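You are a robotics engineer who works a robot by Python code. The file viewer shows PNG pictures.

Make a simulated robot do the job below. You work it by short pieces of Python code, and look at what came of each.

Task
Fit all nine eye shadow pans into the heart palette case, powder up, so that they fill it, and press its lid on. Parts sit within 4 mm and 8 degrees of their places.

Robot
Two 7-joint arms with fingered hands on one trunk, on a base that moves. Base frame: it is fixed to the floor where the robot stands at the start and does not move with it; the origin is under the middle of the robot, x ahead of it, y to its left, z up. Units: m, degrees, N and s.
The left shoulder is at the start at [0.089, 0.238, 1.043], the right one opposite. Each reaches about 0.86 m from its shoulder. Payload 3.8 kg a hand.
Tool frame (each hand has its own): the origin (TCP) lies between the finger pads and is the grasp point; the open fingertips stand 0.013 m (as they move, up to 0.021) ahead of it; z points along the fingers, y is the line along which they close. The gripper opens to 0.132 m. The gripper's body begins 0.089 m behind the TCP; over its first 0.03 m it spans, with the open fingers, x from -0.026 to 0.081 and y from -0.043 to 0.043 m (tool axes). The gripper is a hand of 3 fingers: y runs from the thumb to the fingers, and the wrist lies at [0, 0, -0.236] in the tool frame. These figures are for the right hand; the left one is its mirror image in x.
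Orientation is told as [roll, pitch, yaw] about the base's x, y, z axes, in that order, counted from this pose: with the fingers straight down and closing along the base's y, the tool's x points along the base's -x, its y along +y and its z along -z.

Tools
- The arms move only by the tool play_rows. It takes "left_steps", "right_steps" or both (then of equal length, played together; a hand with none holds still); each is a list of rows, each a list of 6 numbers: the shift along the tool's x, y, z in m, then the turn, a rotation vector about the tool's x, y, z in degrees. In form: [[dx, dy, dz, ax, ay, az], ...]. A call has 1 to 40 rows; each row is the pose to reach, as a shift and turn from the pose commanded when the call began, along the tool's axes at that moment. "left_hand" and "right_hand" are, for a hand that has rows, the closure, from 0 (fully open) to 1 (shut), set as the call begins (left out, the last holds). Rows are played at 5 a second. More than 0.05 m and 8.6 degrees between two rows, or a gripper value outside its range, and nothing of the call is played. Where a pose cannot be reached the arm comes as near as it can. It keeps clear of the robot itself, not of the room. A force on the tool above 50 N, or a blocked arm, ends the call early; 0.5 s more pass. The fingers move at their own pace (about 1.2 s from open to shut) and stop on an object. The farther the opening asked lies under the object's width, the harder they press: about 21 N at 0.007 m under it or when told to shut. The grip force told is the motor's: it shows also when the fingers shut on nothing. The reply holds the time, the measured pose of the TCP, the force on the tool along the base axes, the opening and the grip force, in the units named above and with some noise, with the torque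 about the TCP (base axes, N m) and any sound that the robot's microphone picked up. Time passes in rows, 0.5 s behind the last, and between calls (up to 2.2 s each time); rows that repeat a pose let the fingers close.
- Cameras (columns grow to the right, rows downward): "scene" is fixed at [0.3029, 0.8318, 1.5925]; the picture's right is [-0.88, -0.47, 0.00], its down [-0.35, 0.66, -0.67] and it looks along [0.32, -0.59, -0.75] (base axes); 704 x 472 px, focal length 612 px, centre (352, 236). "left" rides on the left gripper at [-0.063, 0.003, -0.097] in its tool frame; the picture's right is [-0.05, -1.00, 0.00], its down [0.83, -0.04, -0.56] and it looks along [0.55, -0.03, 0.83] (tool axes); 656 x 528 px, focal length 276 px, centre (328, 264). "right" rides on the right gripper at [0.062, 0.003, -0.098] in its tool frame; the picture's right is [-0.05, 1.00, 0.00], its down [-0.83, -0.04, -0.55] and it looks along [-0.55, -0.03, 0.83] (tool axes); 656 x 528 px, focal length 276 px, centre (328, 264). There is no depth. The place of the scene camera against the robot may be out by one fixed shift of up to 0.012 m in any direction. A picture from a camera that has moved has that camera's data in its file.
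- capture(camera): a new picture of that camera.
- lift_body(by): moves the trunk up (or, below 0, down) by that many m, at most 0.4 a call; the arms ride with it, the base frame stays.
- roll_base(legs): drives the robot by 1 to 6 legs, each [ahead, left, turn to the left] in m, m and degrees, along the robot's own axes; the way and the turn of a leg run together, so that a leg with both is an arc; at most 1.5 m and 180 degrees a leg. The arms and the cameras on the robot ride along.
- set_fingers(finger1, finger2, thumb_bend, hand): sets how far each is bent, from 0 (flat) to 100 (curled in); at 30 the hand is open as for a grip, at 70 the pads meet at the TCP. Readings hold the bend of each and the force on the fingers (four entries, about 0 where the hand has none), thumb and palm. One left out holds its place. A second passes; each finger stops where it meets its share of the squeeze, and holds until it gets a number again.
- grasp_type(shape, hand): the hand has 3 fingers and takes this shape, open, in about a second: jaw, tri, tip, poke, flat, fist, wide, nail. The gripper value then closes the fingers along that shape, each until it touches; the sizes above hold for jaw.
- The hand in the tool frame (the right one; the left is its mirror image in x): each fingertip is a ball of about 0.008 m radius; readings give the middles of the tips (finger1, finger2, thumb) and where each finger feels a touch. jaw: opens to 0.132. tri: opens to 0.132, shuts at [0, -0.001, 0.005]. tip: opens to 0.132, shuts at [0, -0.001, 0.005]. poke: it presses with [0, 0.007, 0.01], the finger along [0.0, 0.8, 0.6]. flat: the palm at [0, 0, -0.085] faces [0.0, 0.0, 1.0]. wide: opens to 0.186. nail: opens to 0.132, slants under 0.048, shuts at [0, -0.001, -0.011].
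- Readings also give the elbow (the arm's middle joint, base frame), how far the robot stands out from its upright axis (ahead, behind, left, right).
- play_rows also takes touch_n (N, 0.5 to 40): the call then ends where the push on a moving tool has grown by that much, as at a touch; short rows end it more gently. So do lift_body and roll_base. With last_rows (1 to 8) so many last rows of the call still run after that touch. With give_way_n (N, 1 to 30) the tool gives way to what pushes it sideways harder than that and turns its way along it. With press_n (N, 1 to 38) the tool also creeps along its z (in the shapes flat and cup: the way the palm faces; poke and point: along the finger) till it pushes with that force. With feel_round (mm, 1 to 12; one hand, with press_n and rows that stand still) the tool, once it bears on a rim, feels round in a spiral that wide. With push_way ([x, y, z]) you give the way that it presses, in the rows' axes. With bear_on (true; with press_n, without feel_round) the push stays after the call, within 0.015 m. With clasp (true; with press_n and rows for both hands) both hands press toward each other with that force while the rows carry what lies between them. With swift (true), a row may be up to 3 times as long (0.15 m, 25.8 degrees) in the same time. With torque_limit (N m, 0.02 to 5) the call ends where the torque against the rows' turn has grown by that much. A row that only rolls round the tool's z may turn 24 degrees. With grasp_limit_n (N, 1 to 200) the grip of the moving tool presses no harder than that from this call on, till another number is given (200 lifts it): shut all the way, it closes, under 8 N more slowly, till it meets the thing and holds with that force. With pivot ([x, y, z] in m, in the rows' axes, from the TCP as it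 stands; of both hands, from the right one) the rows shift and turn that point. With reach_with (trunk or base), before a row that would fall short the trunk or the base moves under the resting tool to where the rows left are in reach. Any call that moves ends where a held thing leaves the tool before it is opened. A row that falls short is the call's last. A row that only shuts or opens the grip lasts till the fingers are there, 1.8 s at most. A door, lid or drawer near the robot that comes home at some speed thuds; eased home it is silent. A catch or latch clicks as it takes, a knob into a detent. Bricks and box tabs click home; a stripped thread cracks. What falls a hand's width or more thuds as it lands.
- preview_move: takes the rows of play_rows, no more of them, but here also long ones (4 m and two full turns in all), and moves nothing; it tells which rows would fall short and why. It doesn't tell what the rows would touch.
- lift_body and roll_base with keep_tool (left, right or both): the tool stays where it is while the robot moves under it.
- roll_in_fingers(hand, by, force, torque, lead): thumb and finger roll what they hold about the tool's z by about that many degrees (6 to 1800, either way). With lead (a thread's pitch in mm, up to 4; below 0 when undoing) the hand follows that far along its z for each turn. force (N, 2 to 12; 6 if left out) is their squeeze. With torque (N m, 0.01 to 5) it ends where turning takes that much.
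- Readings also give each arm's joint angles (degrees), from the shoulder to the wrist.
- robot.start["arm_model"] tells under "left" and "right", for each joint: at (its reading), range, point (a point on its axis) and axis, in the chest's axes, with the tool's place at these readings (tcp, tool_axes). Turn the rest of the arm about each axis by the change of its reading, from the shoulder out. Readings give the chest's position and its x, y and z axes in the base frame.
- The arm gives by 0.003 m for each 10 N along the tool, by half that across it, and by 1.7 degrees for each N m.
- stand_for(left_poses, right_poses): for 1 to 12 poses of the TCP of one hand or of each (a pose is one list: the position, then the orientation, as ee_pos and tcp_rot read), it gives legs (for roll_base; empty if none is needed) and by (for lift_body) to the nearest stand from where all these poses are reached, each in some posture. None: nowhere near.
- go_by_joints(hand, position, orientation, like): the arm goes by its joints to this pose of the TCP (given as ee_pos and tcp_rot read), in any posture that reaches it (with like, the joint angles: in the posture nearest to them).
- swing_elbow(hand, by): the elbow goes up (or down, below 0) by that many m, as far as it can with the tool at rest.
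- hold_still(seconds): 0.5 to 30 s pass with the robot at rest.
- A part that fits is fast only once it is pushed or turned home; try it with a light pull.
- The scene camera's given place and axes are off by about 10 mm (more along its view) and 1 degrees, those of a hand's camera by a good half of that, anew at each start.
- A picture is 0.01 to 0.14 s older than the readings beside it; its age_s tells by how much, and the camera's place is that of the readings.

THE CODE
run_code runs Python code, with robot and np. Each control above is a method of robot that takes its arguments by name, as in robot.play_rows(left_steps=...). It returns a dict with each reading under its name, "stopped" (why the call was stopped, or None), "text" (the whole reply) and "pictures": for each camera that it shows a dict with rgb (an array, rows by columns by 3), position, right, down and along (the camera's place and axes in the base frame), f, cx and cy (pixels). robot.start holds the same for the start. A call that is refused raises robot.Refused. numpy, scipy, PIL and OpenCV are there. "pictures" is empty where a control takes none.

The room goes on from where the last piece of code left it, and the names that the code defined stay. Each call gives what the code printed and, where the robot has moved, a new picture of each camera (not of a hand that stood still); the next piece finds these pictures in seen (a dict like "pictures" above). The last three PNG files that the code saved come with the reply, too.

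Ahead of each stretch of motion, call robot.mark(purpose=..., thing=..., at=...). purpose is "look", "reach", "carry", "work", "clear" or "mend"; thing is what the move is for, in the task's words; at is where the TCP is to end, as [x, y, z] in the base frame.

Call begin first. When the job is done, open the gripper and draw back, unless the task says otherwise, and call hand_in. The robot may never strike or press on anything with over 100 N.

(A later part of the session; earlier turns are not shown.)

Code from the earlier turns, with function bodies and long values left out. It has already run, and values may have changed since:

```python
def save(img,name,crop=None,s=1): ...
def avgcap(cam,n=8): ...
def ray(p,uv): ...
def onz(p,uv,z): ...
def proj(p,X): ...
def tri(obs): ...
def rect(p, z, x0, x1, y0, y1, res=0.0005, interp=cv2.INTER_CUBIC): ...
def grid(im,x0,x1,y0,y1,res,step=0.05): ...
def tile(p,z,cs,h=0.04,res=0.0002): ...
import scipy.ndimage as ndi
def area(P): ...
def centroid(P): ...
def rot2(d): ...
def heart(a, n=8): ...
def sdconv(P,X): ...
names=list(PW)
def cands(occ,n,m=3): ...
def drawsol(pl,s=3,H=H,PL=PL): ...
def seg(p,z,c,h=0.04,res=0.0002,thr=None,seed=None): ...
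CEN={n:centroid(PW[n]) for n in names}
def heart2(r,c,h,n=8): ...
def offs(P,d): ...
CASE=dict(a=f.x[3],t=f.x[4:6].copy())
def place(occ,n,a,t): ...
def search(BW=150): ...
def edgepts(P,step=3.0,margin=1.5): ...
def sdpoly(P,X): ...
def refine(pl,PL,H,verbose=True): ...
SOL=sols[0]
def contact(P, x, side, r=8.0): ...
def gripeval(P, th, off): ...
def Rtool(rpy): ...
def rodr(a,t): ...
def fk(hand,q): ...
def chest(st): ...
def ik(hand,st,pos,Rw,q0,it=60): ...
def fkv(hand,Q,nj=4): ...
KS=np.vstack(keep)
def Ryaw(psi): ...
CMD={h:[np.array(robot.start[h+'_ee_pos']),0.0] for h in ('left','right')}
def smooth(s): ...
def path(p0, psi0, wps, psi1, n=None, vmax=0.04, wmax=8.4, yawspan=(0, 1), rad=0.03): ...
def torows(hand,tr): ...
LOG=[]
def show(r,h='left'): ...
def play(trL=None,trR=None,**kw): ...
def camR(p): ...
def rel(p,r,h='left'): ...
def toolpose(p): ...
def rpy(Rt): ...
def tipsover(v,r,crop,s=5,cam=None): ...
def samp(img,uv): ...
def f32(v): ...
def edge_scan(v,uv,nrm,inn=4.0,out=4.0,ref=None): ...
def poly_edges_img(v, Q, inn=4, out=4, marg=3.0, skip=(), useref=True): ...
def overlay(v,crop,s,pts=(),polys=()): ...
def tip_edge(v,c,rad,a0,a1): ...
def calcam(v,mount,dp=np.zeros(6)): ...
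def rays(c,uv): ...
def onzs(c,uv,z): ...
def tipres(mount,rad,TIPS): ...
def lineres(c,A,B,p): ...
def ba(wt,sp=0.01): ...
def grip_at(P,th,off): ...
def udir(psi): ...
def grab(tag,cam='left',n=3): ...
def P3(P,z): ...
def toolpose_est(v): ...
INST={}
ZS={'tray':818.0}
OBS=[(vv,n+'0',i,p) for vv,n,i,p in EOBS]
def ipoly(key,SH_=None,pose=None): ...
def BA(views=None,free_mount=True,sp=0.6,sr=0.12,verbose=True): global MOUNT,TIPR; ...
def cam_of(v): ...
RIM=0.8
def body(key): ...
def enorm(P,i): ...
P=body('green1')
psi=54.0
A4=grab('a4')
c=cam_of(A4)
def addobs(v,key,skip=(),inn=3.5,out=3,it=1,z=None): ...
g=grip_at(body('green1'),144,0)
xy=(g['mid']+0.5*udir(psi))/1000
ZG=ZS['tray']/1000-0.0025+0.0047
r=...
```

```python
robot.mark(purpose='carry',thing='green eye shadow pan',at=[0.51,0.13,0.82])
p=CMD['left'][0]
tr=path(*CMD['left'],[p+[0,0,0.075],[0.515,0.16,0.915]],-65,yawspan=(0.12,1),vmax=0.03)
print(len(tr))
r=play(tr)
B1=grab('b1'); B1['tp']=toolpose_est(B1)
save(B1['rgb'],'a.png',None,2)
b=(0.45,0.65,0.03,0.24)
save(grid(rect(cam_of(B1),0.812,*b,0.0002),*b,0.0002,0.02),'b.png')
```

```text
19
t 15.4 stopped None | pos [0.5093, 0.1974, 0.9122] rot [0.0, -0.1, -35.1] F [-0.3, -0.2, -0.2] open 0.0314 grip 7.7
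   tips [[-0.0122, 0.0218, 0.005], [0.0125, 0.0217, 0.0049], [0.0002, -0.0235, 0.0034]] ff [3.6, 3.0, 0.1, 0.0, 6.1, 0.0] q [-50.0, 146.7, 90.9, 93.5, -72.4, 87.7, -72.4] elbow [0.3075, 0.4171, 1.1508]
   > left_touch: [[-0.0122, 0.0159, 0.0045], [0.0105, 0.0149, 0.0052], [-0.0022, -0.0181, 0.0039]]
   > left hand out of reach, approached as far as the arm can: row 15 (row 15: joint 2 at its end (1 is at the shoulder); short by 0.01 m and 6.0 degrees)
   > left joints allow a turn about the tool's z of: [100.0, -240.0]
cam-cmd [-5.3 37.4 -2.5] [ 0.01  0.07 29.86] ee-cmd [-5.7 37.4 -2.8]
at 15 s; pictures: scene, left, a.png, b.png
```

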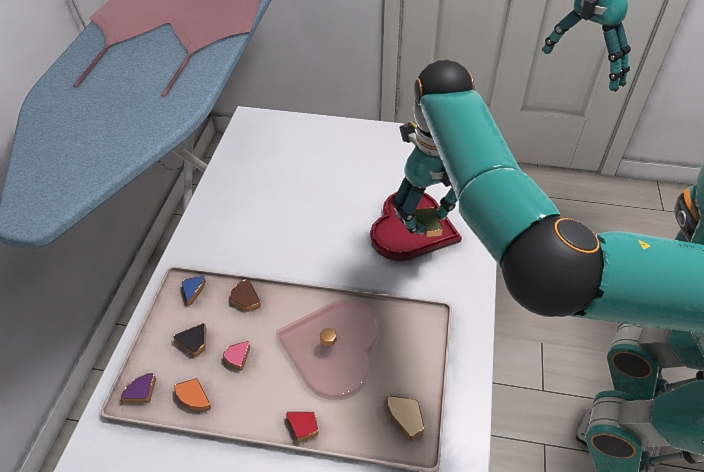

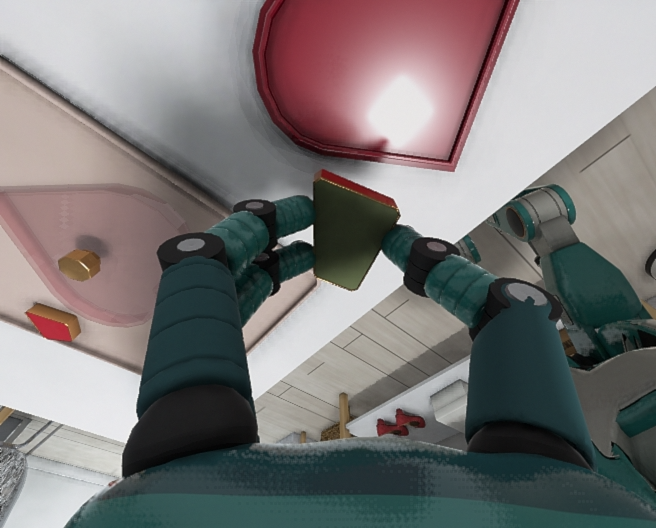

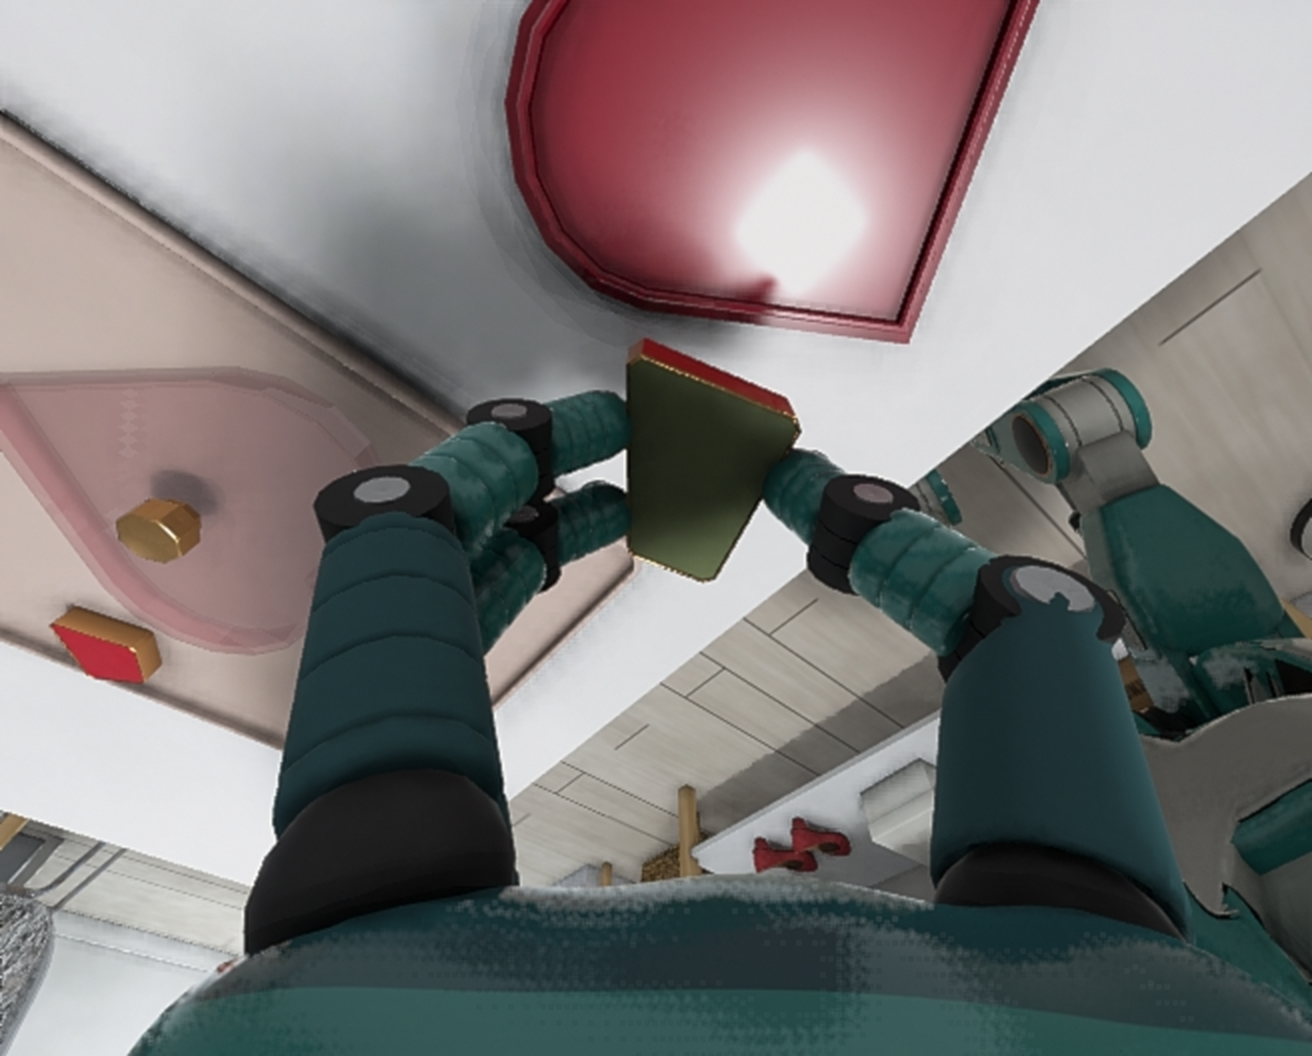

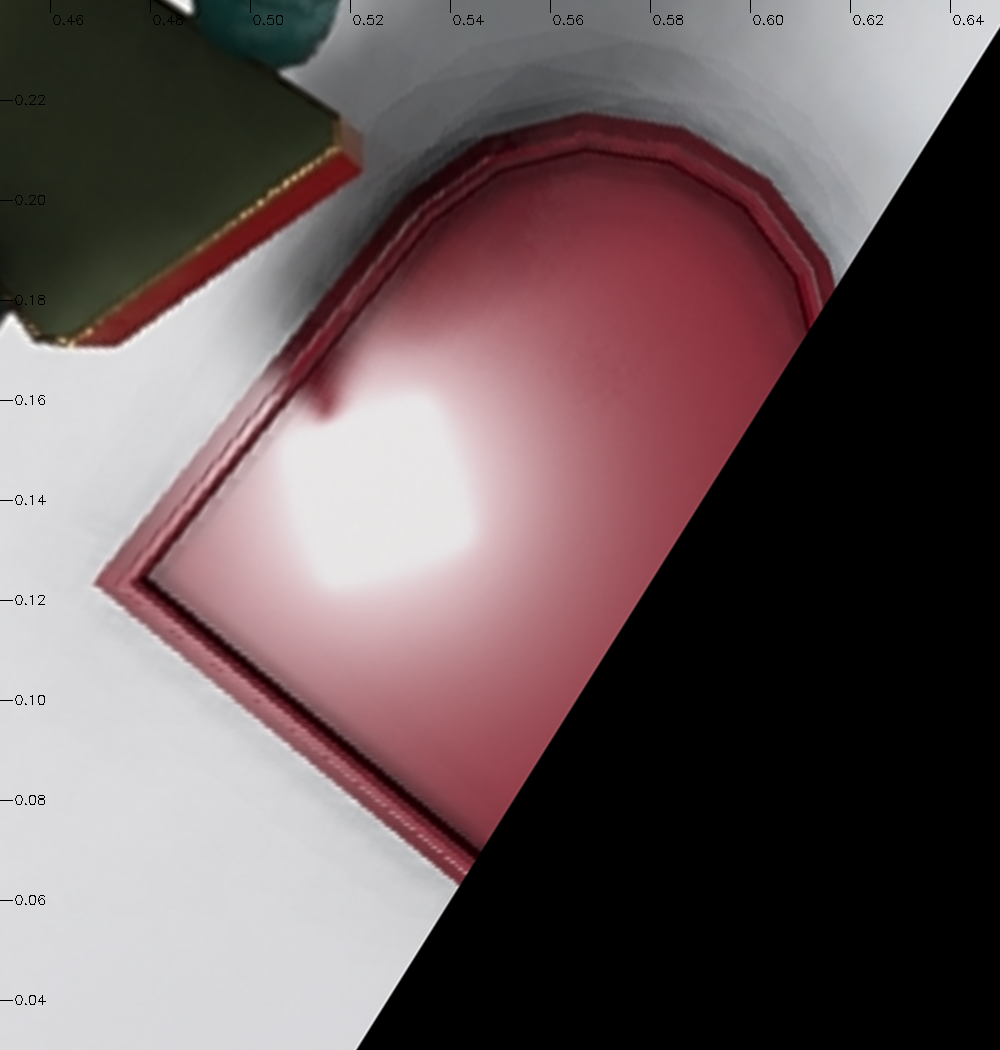

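```python
def resync(h='left',v=None):
    r=LOG[-1];P=np.array(r[h+'_ee_pos']);y=r[h+'_tcp_rot'][2]
    y=y+360*np.round((CMD[h][1]-y)/360); CMD[h]=[P,y]
print(r['text'])
print('row14,15',tr[13],tr[14])
resync()
B1['cmd']=[CMD['left'][0].copy(),CMD['left'][1]];B1.pop('tpe');B1['tp']=toolpose_est(B1)
print(robot.preview_move(left_steps=torows('left',path(*CMD['left'],[[0.51,0.13,0.85]],-110)))['text'])
from scipy.spatial import cKDTree
def mkmap(sel):
    s=KS[sel];out=[]
    for z0,z1 in [(1.04,1.08),(1.10,1.14)]:
        a=s[(s[:,6]>z0)&(s[:,6]<z1)]
        M=np.full((100,130),-5.0); i=np.clip(((a[:,4]+0.2)/0.01).astype(int),0,99);j=np.clip(((a[:,5]+0.4)/0.01).astype(int),0,129)
        np.maximum.at(M,(i,j),a[:,-1]); out.append(ndi.grey_closing(M,size=(4,4)))
    return np.minimum(*out)
MA=mkmap((KS[:,1]>95)&(KS[:,9]>1.05));MB=mkmap((KS[:,1]<85)&(KS[:,9]>1.0))
tg={n:CEN[n]/1000 for n in names if n!='green'};tg['lid']=np.array([0.567,0.415])
for n in names: tg['p_'+n]=(rot2(CASE['a'])@SOL[n][1]+CASE['t'])/1000
def evalst(st,M,keys):
    X=np.array([tg[k] for k in keys]);L=(X-st[:2])@rot2(st[2])
    return M[np.clip(((L[:,0]+0.2)/0.01).astype(int),0,99),np.clip(((L[:,1]+0.4)/0.01).astype(int),0,129)]
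def best(M,keys,k=5):
    res=[]
    for x in np.arange(-0.05,0.36,0.01):
        for y in np.arange(-0.3,0.3,0.01):
            for h in range(-50,30,5):
                kn=np.array([[0.15,0.15],[0.15,-0.15]])@rot2(h).T+[x,y]
                if (kn@[0.955,0.297]).max()>0.385: continue
                m=evalst(np.array([x,y,h]),M,keys);res.append((m.min()+0.01*m.mean(),round(x,2),round(y,2),h,m))
    res.sort(key=lambda a:-a[0])
    for a in res[:k]: print(a[1:4],dict(zip(keys,a[4].round().astype(int).tolist())))
print('A all');best(MA,list(tg),4)
print('B all');best(MB,list(tg),2)
print('A far');best(MA,[k for k in tg if k.split('_')[-1] not in('green','cream','red')],3)
```

```text
t: 15.4
left_ee_pos: [0.5093, 0.1974, 0.9122]
left_tcp_rot: [0.0, -0.1, -35.1]
left_ft_force: [-0.3, -0.2, -0.2]
left_wrist_torque: [-0.01, 0.0, 0.01]
left_opening: 0.0314
left_gripper_force: 7.7
left_shape: jaw
left_bend: [61.0, 62.0, 60.0]
left_finger forces: [3.6, 3.0, 0.1, 0.0, 6.1, 0.0]
left_fingertips: [[-0.0122, 0.0218, 0.005], [0.0125, 0.0217, 0.0049], [0.0002, -0.0235, 0.0034]]
left_touch: [[-0.0122, 0.0159, 0.0045], [0.0105, 0.0149, 0.0052], [-0.0022, -0.0181, 0.0039]]
left_joint angles: [-50.0, 146.7, 90.9, 93.5, -72.4, 87.7, -72.4]
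left_elbow: [0.3075, 0.4171, 1.1508]
left hand out of reach, approached as far as the arm can: row 15 (row 15: joint 2 at its end (1 is at the shoulder); short by 0.01 m and 6.0 degrees)
right_ee_pos: [0.3989, -0.2202, 0.9798]
right_tcp_rot: [-0.1, -0.1, 69.9]
right_ft_force: [0.6, 0.0, -0.2]
right_wrist_torque: [-0.01, -0.01, 0.0]
right_opening: 0.132
right_gripper_force: 0.0
right_shape: jaw
right_bend: [30.0, 30.0, 30.0]
right_finger forces: [0.0, 0.1, 0.1, 0.0, 0.0, 0.0]
right_fingertips: [[0.0119, 0.0743, 0.0045], [-0.0119, 0.0738, 0.0047], [-0.0002, -0.0754, 0.0034]]
right_joint angles: [114.6, 83.5, -53.0, 123.8, 114.6, -104.1, -87.7]
right_elbow: [0.2848, -0.4854, 1.13]
left joints allow a turn about the tool's z of: [100.0, -240.0]
trunk travel left (down, up): [-0.35, 0.132]
robot x, y, heading: [0.0048, -0.0017, 0.1]
stands out: [0.59, 0.28, 0.491, 0.55]
chest position: [0.0465, -0.0005, 1.0504]
chest axes: [[0.8743, 0.0001, -0.4855], [0.0, 1.0, 0.0001], [0.4855, -0.0001, 0.8743]]
row14,15 (array([0.50790759, 0.19899031, 0.91064422]), np.float64(-32.674858634188766)) (array([0.51046086, 0.1849538 , 0.9122123 ]), np.float64(-40.7626141800783))
left hand would fall short: row 2, 3, 4, 5, 6, 7, 8, 9, 10, 11 (row 2: joint 2 at its end (1 is at the shoulder); short by 0.007 m and 8.0 degrees; another posture of the arm reaches the last pose; with reach_with the robot looks for a place from which the rows are in reach)
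left fingertips at the last pose, as now bent (base frame): [[0.528, 0.109, 0.843], [0.536, 0.132, 0.843], [0.488, 0.136, 0.845]]
A all
(np.float64(-0.05), np.float64(0.15), -45) {'cream': -5, 'red': 2, 'orange': 32, 'purple': -5, 'pink': 21, 'black': 26, 'brown': 32, 'blue': -5, 'lid': 3, 'p_cream': 31, 'p_green': 27, 'p_red': 33, 'p_orange': 17, 'p_purple': 33, 'p_pink': 34, 'p_black': 31, 'p_brown': 32, 'p_blue': 34}
(np.float64(-0.05), np.float64(0.16), -45) {'cream': -5, 'red': -5, 'orange': 32, 'purple': -5, 'pink': 22, 'black': 30, 'brown': 32, 'blue': -5, 'lid': 5, 'p_cream': 31, 'p_green': 29, 'p_red': 32, 'p_orange': 16, 'p_purple': 34, 'p_pink': 33, 'p_black': 29, 'p_brown': 33, 'p_blue': 33}
(np.float64(-0.04), np.float64(0.15), -45) {'cream': -5, 'red': -5, 'orange': 32, 'purple': -5, 'pink': 19, 'black': 31, 'brown': 30, 'blue': -5, 'lid': 3, 'p_cream': 28, 'p_green': 27, 'p_red': 33, 'p_orange': 33, 'p_purple': 32, 'p_pink': 34, 'p_black': 29, 'p_brown': 32, 'p_blue': 31}
(np.float64(-0.02), np.float64(0.16), -45) {'cream': -5, 'red': -5, 'orange': 25, 'purple': -5, 'pink': 16, 'black': 32, 'brown': 28, 'blue': 23, 'lid': 0, 'p_cream': 26, 'p_green': 24, 'p_red': 29, 'p_orange': 31, 'p_purple': 31, 'p_pink': 33, 'p_black': 29, 'p_brown': 32, 'p_blue': 27}
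B all
(np.float64(0.13), np.float64(0.03), -5) {'cream': 10, 'red': 31, 'orange': 30, 'purple': 13, 'pink': 28, 'black': 30, 'brown': 28, 'blue': 31, 'lid': 22, 'p_cream': 15, 'p_green': 10, 'p_red': 19, 'p_orange': 27, 'p_purple': 23, 'p_pink': 24, 'p_black': 18, 'p_brown': 26, 'p_blue': 22}
(np.float64(0.16), np.float64(0.03), 5) {'cream': 9, 'red': 29, 'orange': 29, 'purple': 16, 'pink': 28, 'black': 31, 'brown': 37, 'blue': 30, 'lid': 17, 'p_cream': 17, 'p_green': 11, 'p_red': 21, 'p_orange': 32, 'p_purple': 24, 'p_pink': 28, 'p_black': 19, 'p_brown': 29, 'p_blue': 26}
A far
(np.float64(0.11), np.float64(0.04), -20) {'orange': 29, 'purple': 29, 'pink': 25, 'black': 33, 'brown': 33, 'blue': 10, 'lid': 12, 'p_orange': 8, 'p_purple': 20, 'p_pink': 18, 'p_black': 14, 'p_brown': 13, 'p_blue': 8}
(np.float64(0.03), np.float64(0.14), -35) {'orange': 22, 'purple': 25, 'pink': 19, 'black': 32, 'brown': 31, 'blue': 31, 'lid': 8, 'p_orange': 10, 'p_purple': 27, 'p_pink': 26, 'p_black': 17, 'p_brown': 16, 'p_blue': 12}
(np.float64(0.0), np.float64(0.18), -40) {'orange': 22, 'purple': 26, 'pink': 15, 'black': 34, 'brown': 31, 'blue': 28, 'lid': 8, 'p_orange': 10, 'p_purple': 29, 'p_pink': 31, 'p_black': 14, 'p_brown': 11, 'p_blue': 10}
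at 15 s; pictures: scene
```

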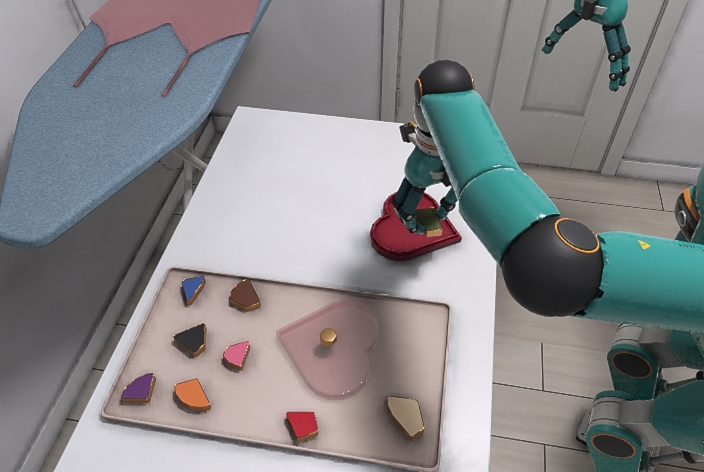

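```python
keys=[k for k in tg if k!='p_green']
res=[]
for x in np.arange(-0.05,0.36,0.01):
    for y in np.arange(-0.3,0.3,0.01):
        for h in np.arange(-40,20,2.5):
            kn=np.array([[0.15,0.15],[0.15,-0.15]])@rot2(h).T+[x,y]
            if (kn@[0.955,0.297]).max()>0.385: continue
            st=np.array([x,y,h]);m=evalst(st,MB,keys);a=evalst(st,MA,['p_green'])[0]
            res.append((min(m.min(),a+3)+0.01*m.mean(),round(x,2),round(y,2),h,a,m))
res.sort(key=lambda a:-a[0])
for a in res[:6]: print(a[1:4],'A',round(a[4]),dict(zip(keys,a[5].round().astype(int).tolist())))
for st in [(0,0,-10),(0,0,-15),(0,-0.1,0),(0.02,-0.05,-8),(0,0,-20)]:
    st=np.array(st,float);print(st,evalst(st,MA,['p_green']).round(),evalst(st,MB,['cream','p_cream','red','p_red']).round())
```

```text
(np.float64(0.12), np.float64(0.03), np.float64(-12.5)) A 8 {'cream': 10, 'red': 34, 'orange': 29, 'purple': 14, 'pink': 33, 'black': 31, 'brown': 30, 'blue': 30, 'lid': 21, 'p_cream': 10, 'p_red': 15, 'p_orange': 24, 'p_purple': 13, 'p_pink': 20, 'p_black': 13, 'p_brown': 21, 'p_blue': 16}
(np.float64(0.11), np.float64(0.03), np.float64(-15.0)) A 11 {'cream': 10, 'red': 33, 'orange': 31, 'purple': 17, 'pink': 33, 'black': 29, 'brown': 28, 'blue': 29, 'lid': 24, 'p_cream': 9, 'p_red': 14, 'p_orange': 24, 'p_purple': 9, 'p_pink': 18, 'p_black': 13, 'p_brown': 20, 'p_blue': 18}
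(np.float64(0.12), np.float64(0.02), np.float64(-12.5)) A 9 {'cream': 11, 'red': 33, 'orange': 29, 'purple': 10, 'pink': 32, 'black': 31, 'brown': 30, 'blue': 31, 'lid': 24, 'p_cream': 10, 'p_red': 14, 'p_orange': 24, 'p_purple': 9, 'p_pink': 18, 'p_black': 11, 'p_brown': 20, 'p_blue': 16}
(np.float64(0.14), np.float64(0.01), np.float64(-10.0)) A 8 {'cream': 10, 'red': 34, 'orange': 29, 'purple': 19, 'pink': 33, 'black': 30, 'brown': 30, 'blue': 30, 'lid': 21, 'p_cream': 9, 'p_red': 11, 'p_orange': 20, 'p_purple': 9, 'p_pink': 16, 'p_black': 10, 'p_brown': 19, 'p_blue': 14}
(np.float64(0.11), np.float64(0.04), np.float64(-12.5)) A 7 {'cream': 8, 'red': 33, 'orange': 29, 'purple': 16, 'pink': 31, 'black': 30, 'brown': 30, 'blue': 30, 'lid': 22, 'p_cream': 13, 'p_red': 17, 'p_orange': 27, 'p_purple': 18, 'p_pink': 23, 'p_black': 15, 'p_brown': 26, 'p_blue': 19}
(np.float64(0.13), np.float64(0.02), np.float64(-10.0)) A 7 {'cream': 8, 'red': 33, 'orange': 29, 'purple': 16, 'pink': 33, 'black': 29, 'brown': 27, 'blue': 32, 'lid': 22, 'p_cream': 10, 'p_red': 15, 'p_orange': 24, 'p_purple': 14, 'p_pink': 20, 'p_black': 11, 'p_brown': 22, 'p_blue': 17}
[  0.   0. -10.] [4.] [28. 35. 32. 36.]
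[  0.   0. -15.] [12.] [25. 17. 32. 24.]
[ 0.  -0.1  0. ] [2.] [29. 35. 28. 35.]
[ 0.02 -0.05 -8.  ] [7.] [32. 17. 29. 35.]
[  0.   0. -20.] [18.] [27. 18. 32. 17.]
at 15 s; pictures: none, as the robot has not moved
```

```python
keys=list(tg)
print(' '*22,' '.join('%7s'%k[:7] for k in keys))
for st in [(0,0,-20),(0.11,0.04,-20),(0.125,0.02,-13),(0.12,0.03,-17),(0.13,0.02,-20),(0.10,0.06,-25),(0.14,0.01,-10),(0.17,0.05,0)]:
    st=np.array(st,float)
    for nm,M in (('A',MA),('B',MB)): print('%-20s'%st,nm,' '.join('%7d'%x for x in evalst(st,M,keys)))
res=[]
for x in np.arange(-0.05,0.36,0.01):
    for y in np.arange(-0.3,0.3,0.01):
        for h in np.arange(-50,20,2.5):
            kn=np.array([[0.15,0.15],[0.15,-0.15]])@rot2(h).T+[x,y]
            if (kn@[0.955,0.297]).max()>0.385: continue
            st=np.array([x,y,h]);m=evalst(st,MA,keys);res.append((m.min()+0.01*m.mean(),st,m))
res.sort(key=lambda a:-a[0])
for a in res[:4]: print('%-20s'%a[1].round(2),'A',' '.join('%7d'%x for x in a[2]))
```

```text
cream     red  orange  purple    pink   black   brown    blue     lid p_cream p_green   p_red p_orang p_purpl  p_pink p_black p_brown  p_blue
[  0.   0. -20.]     A      -5      20      -5      -5      25      -5      -5      -5      27      28      18      16       5      30      15      12       9       6
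[  0.   0. -20.]     B      27      32      -5      -5      25      -5      27      -5      32      17      13      16      33      21      20      16      20      27
[  0.11   0.04 -20.  ] A      -5      -5      28      29      25      32      33       9      11      13       9      15       7      20      18      14      13       8
[  0.11   0.04 -20.  ] B       5      32      30      21      33      28      32      27      21       5       2      10      20      10       9       8      15      12
[  0.125   0.02  -13.   ] A      -5       6      32      -5      33      31      32       2      18      14      10      11      -5      17      13       7       5       2
[  0.125   0.02  -13.   ] B      10      32      28      17      33      31      29      30      22       8       2      12      21       9      15      10      18      14
[  0.12   0.03 -17.  ] A      -5       2      31      -5      28      30      32      13      13      13       9      13       4      18      14      12       8       7
[  0.12   0.03 -17.  ] B       7      32      29      20      33      30      31      28      21       5       2      10      20       9       9       8      18      13
[  0.13   0.02 -20.  ] A      -5      -5      25      22      20      33      32      31       5       7       2      13       8      16      18      10      14      12
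[  0.13   0.02 -20.  ] B       8      34      31      17      32      28      28      31      20       2      -5       5      16       9       9       4      10       8
[  0.1    0.06 -25.  ] A      -5      -5      23      29      19      32      31      30       5      12       7      18      10      19      21      14      14      11
[  0.1    0.06 -25.  ] B       5      31      31      25      32      29      32      29      19       4       0       9      20      12      12       8       9      12
[  0.14   0.01 -10.  ] A      -5      10      32      -5      33      30      33       2      21      14       8       8      -5      15      11       7       4       0
[  0.14   0.01 -10.  ] B       9      33      28      19      32      29      29      29      21       8       2      10      20       9      16       9      18      14
[0.17 0.05 0.  ]     A      -5      22      17      -5      32       7       6      -5      24      -5      -5      -5      -5      -5      -5      -5      -5      -5
[0.17 0.05 0.  ]     B       3      26      27      29      27      32      30      33      17      11       7      16      26      19      21      14      23      19
[ -0.05   0.14 -42.5 ] A      -5       1      33      -5      23      24      34      -5       6      32      29      32      14      34      32      29      32      30
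[ -0.02   0.09 -37.5 ] A      -5       1      31      -5      25      24      34      -5       6      27      23      29      30      34      32      27      32      27
[ -0.05   0.15 -45.  ] A      -5       1      31      -5      21      26      31      -5       3      31      26      33      16      32      34      30      32      34
[ -0.05   0.15 -47.5 ] A      -5       1      31      -5      19      28      29      -5       0      27      27      32      32      28      32      32      32      31
at 15 s; pictures: none, as the robot has not moved
```

```python
robot.mark(purpose='carry',thing='green eye shadow pan',at=[0.51,0.13,0.82])
r=robot.roll_base(legs=[[0.03,0.0,-14]],keep_tool='left'); LOG.append(r); show(r); print(r['robot x, y, heading'],r['right_ee_pos'],r['right_tcp_rot'])
resync();resync('right')
B2=grab('b2')
CMD['left'][0]=(CMD['left'][0]+toolpose(B2)[0])/2; B2['cmd'][0]=CMD['left'][0].copy(); B2['tp']=toolpose_est(B2)
print(robot.preview_move(left_steps=torows('left',path(*CMD['left'],[[0.51,0.13,0.86],[0.51,0.13,0.82]],-110)))['text'])
```

```text
t 18.3 stopped None | pos [0.5104, 0.1965, 0.9126] rot [0.0, -0.2, -35.3] F [0.3, 0.2, 0.2] open 0.0316 grip 9.0
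   tips [[-0.0122, 0.0218, 0.005], [0.0125, 0.0217, 0.0049], [0.001, -0.0243, 0.0039]] ff [4.4, 2.7, 0.0, 0.0, 6.7, 0.1] q [-49.4, 120.6, 88.8, 115.4, -72.4, 87.4, -63.0] elbow [0.3488, 0.4465, 1.1491]
   > left_touch: [[-0.0119, 0.0155, 0.0052], [0.0105, 0.015, 0.0049], [-0.0022, -0.0181, 0.0036]]
[0.0301, -0.0035, -14.1] [0.3623, -0.3144, 0.9799] [0.0, -0.1, 55.7]
cam-cmd [ 1.1  0.6 -0.8] [ 0.05 -0.2  -0.02] ee-cmd [0. 0. 0.]
every row is in reach
left fingertips at the last pose, as now bent (base frame): [[0.527, 0.11, 0.814], [0.535, 0.133, 0.814], [0.487, 0.138, 0.815]]
at 18 s; pictures: scene, right
```

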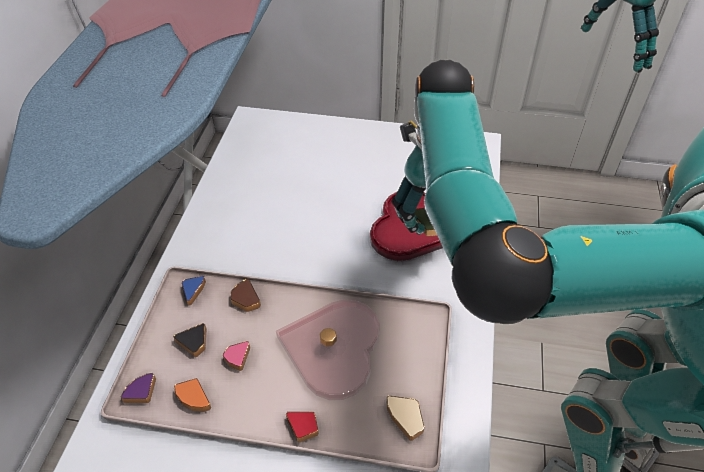

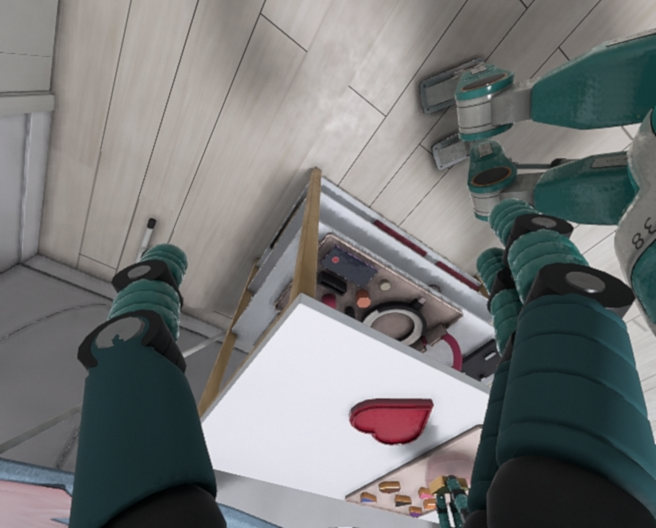

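```python
r=play(path(*CMD['left'],[[0.51,0.131,0.852]],-110.5,vmax=0.02))
B3=grab('b3'); B3['tp']=toolpose_est(B3)
save(B3['rgb'],'a.png',None,2)
b=(0.45,0.65,0.03,0.24)
save(grid(rect(cam_of(B3),0.812,*b,0.0002),*b,0.0002,0.02),'b.png')
```

```text
t 20.8 stopped None | pos [0.5117, 0.1299, 0.8514] rot [0.0, -0.1, -110.5] F [0.1, 0.8, -0.4] open 0.0319 grip 8.2
   tips [[-0.0122, 0.0218, 0.005], [0.0125, 0.0217, 0.0049], [0.001, -0.0243, 0.0039]] ff [4.5, 2.6, 0.1, 0.0, 6.7, 0.0] q [-48.9, 132.6, 79.6, 115.5, -76.0, 76.0, -128.9] elbow [0.391, 0.3963, 1.1516]
   > left_touch: [[-0.0118, 0.0159, 0.005], [0.011, 0.0148, 0.0047], [-0.0014, -0.0186, 0.0033]]
   > left joints allow a turn about the tool's z of: [40.0, -300.0]
cam-cmd [-0.2 -1.2  0.2] [ 0.06 -0.13  0.03] ee-cmd [ 1.7 -1.1 -0.6]
at 21 s; pictures: scene, left, a.png, b.png
```

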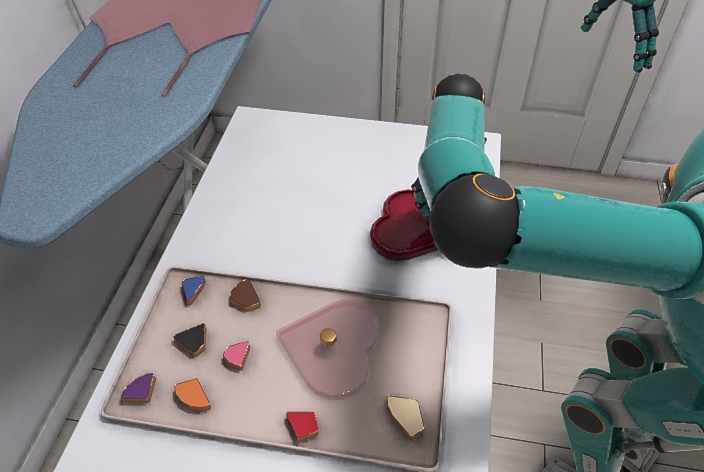

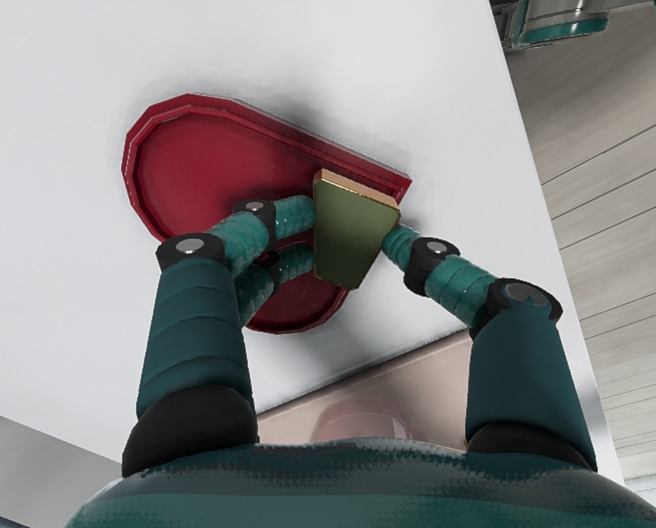

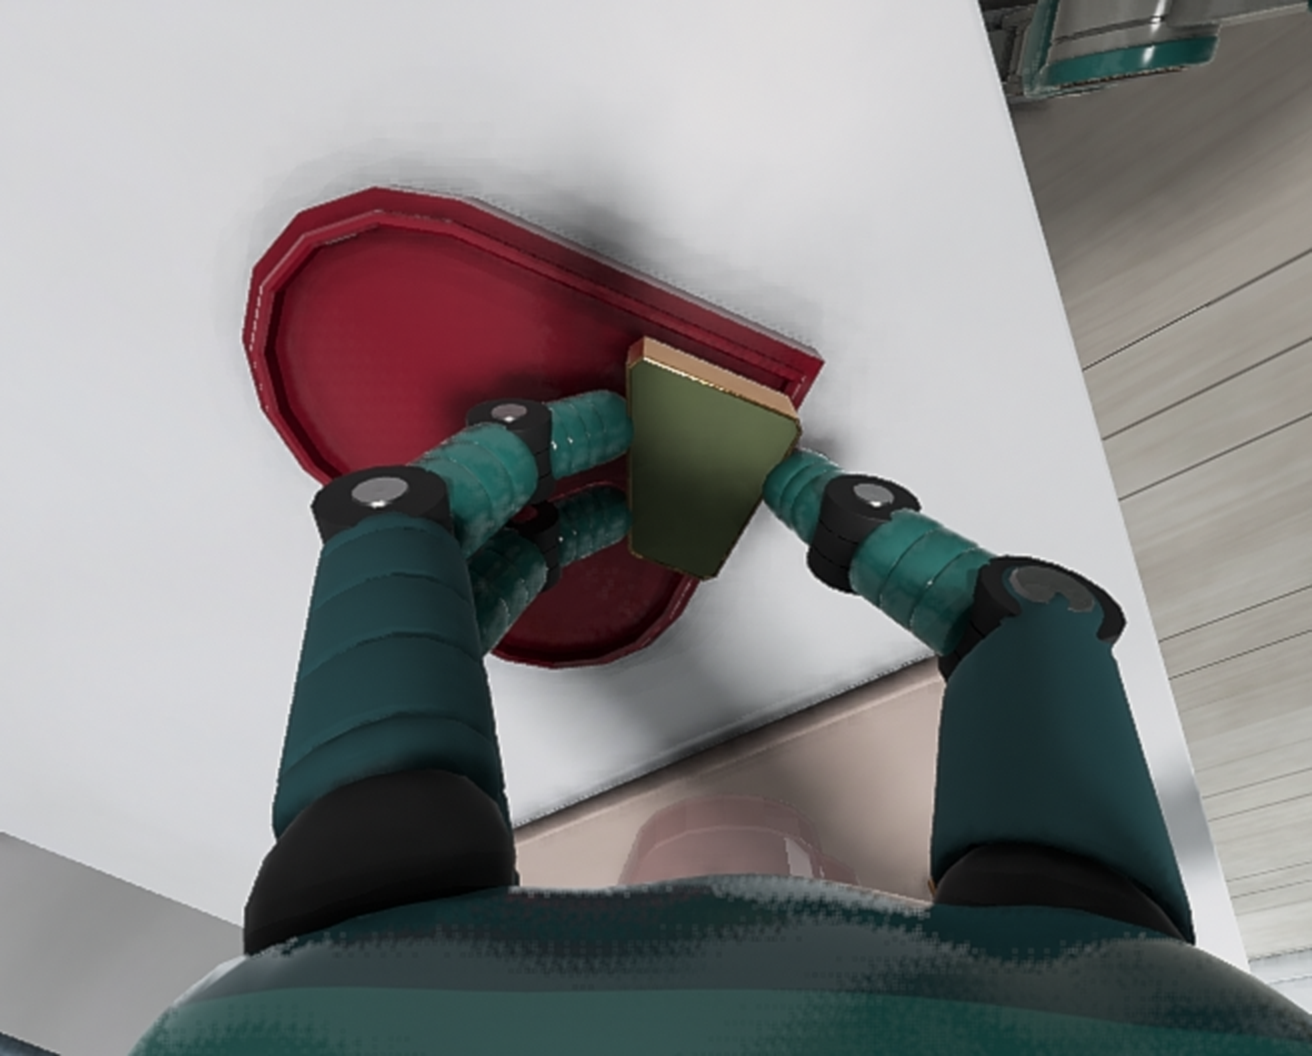

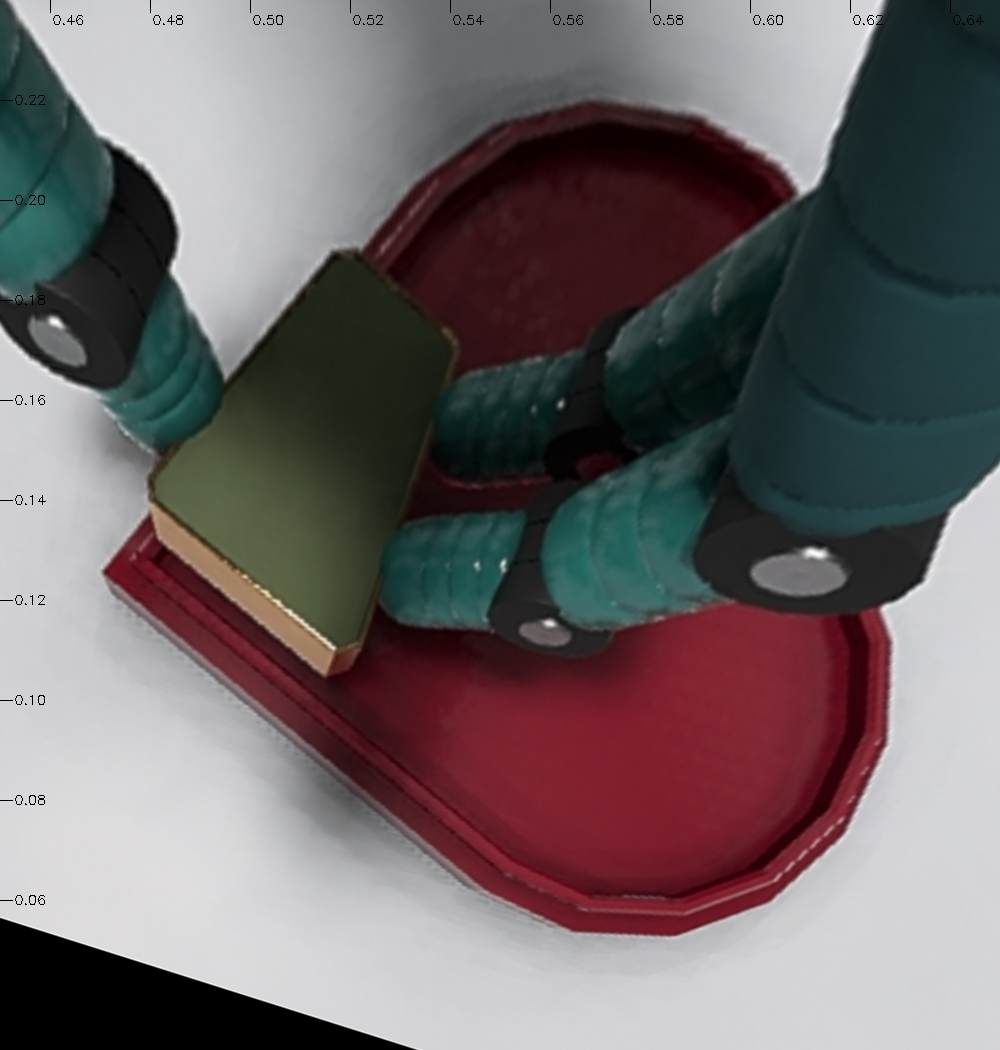

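```python
def enh(img,g=0.6): return 255*(np.clip(img,0,255)/255)**g
save(enh(B3['rgb']),'a.png',(110,80,290,260),7)
save(enh(B3['rgb']),'b.png',(240,130,420,345),6)
save(enh(B1['rgb']),'c.png',(245,0,525,180),5)
```

```text
at 21 s; pictures: a.png, b.png, c.png
```

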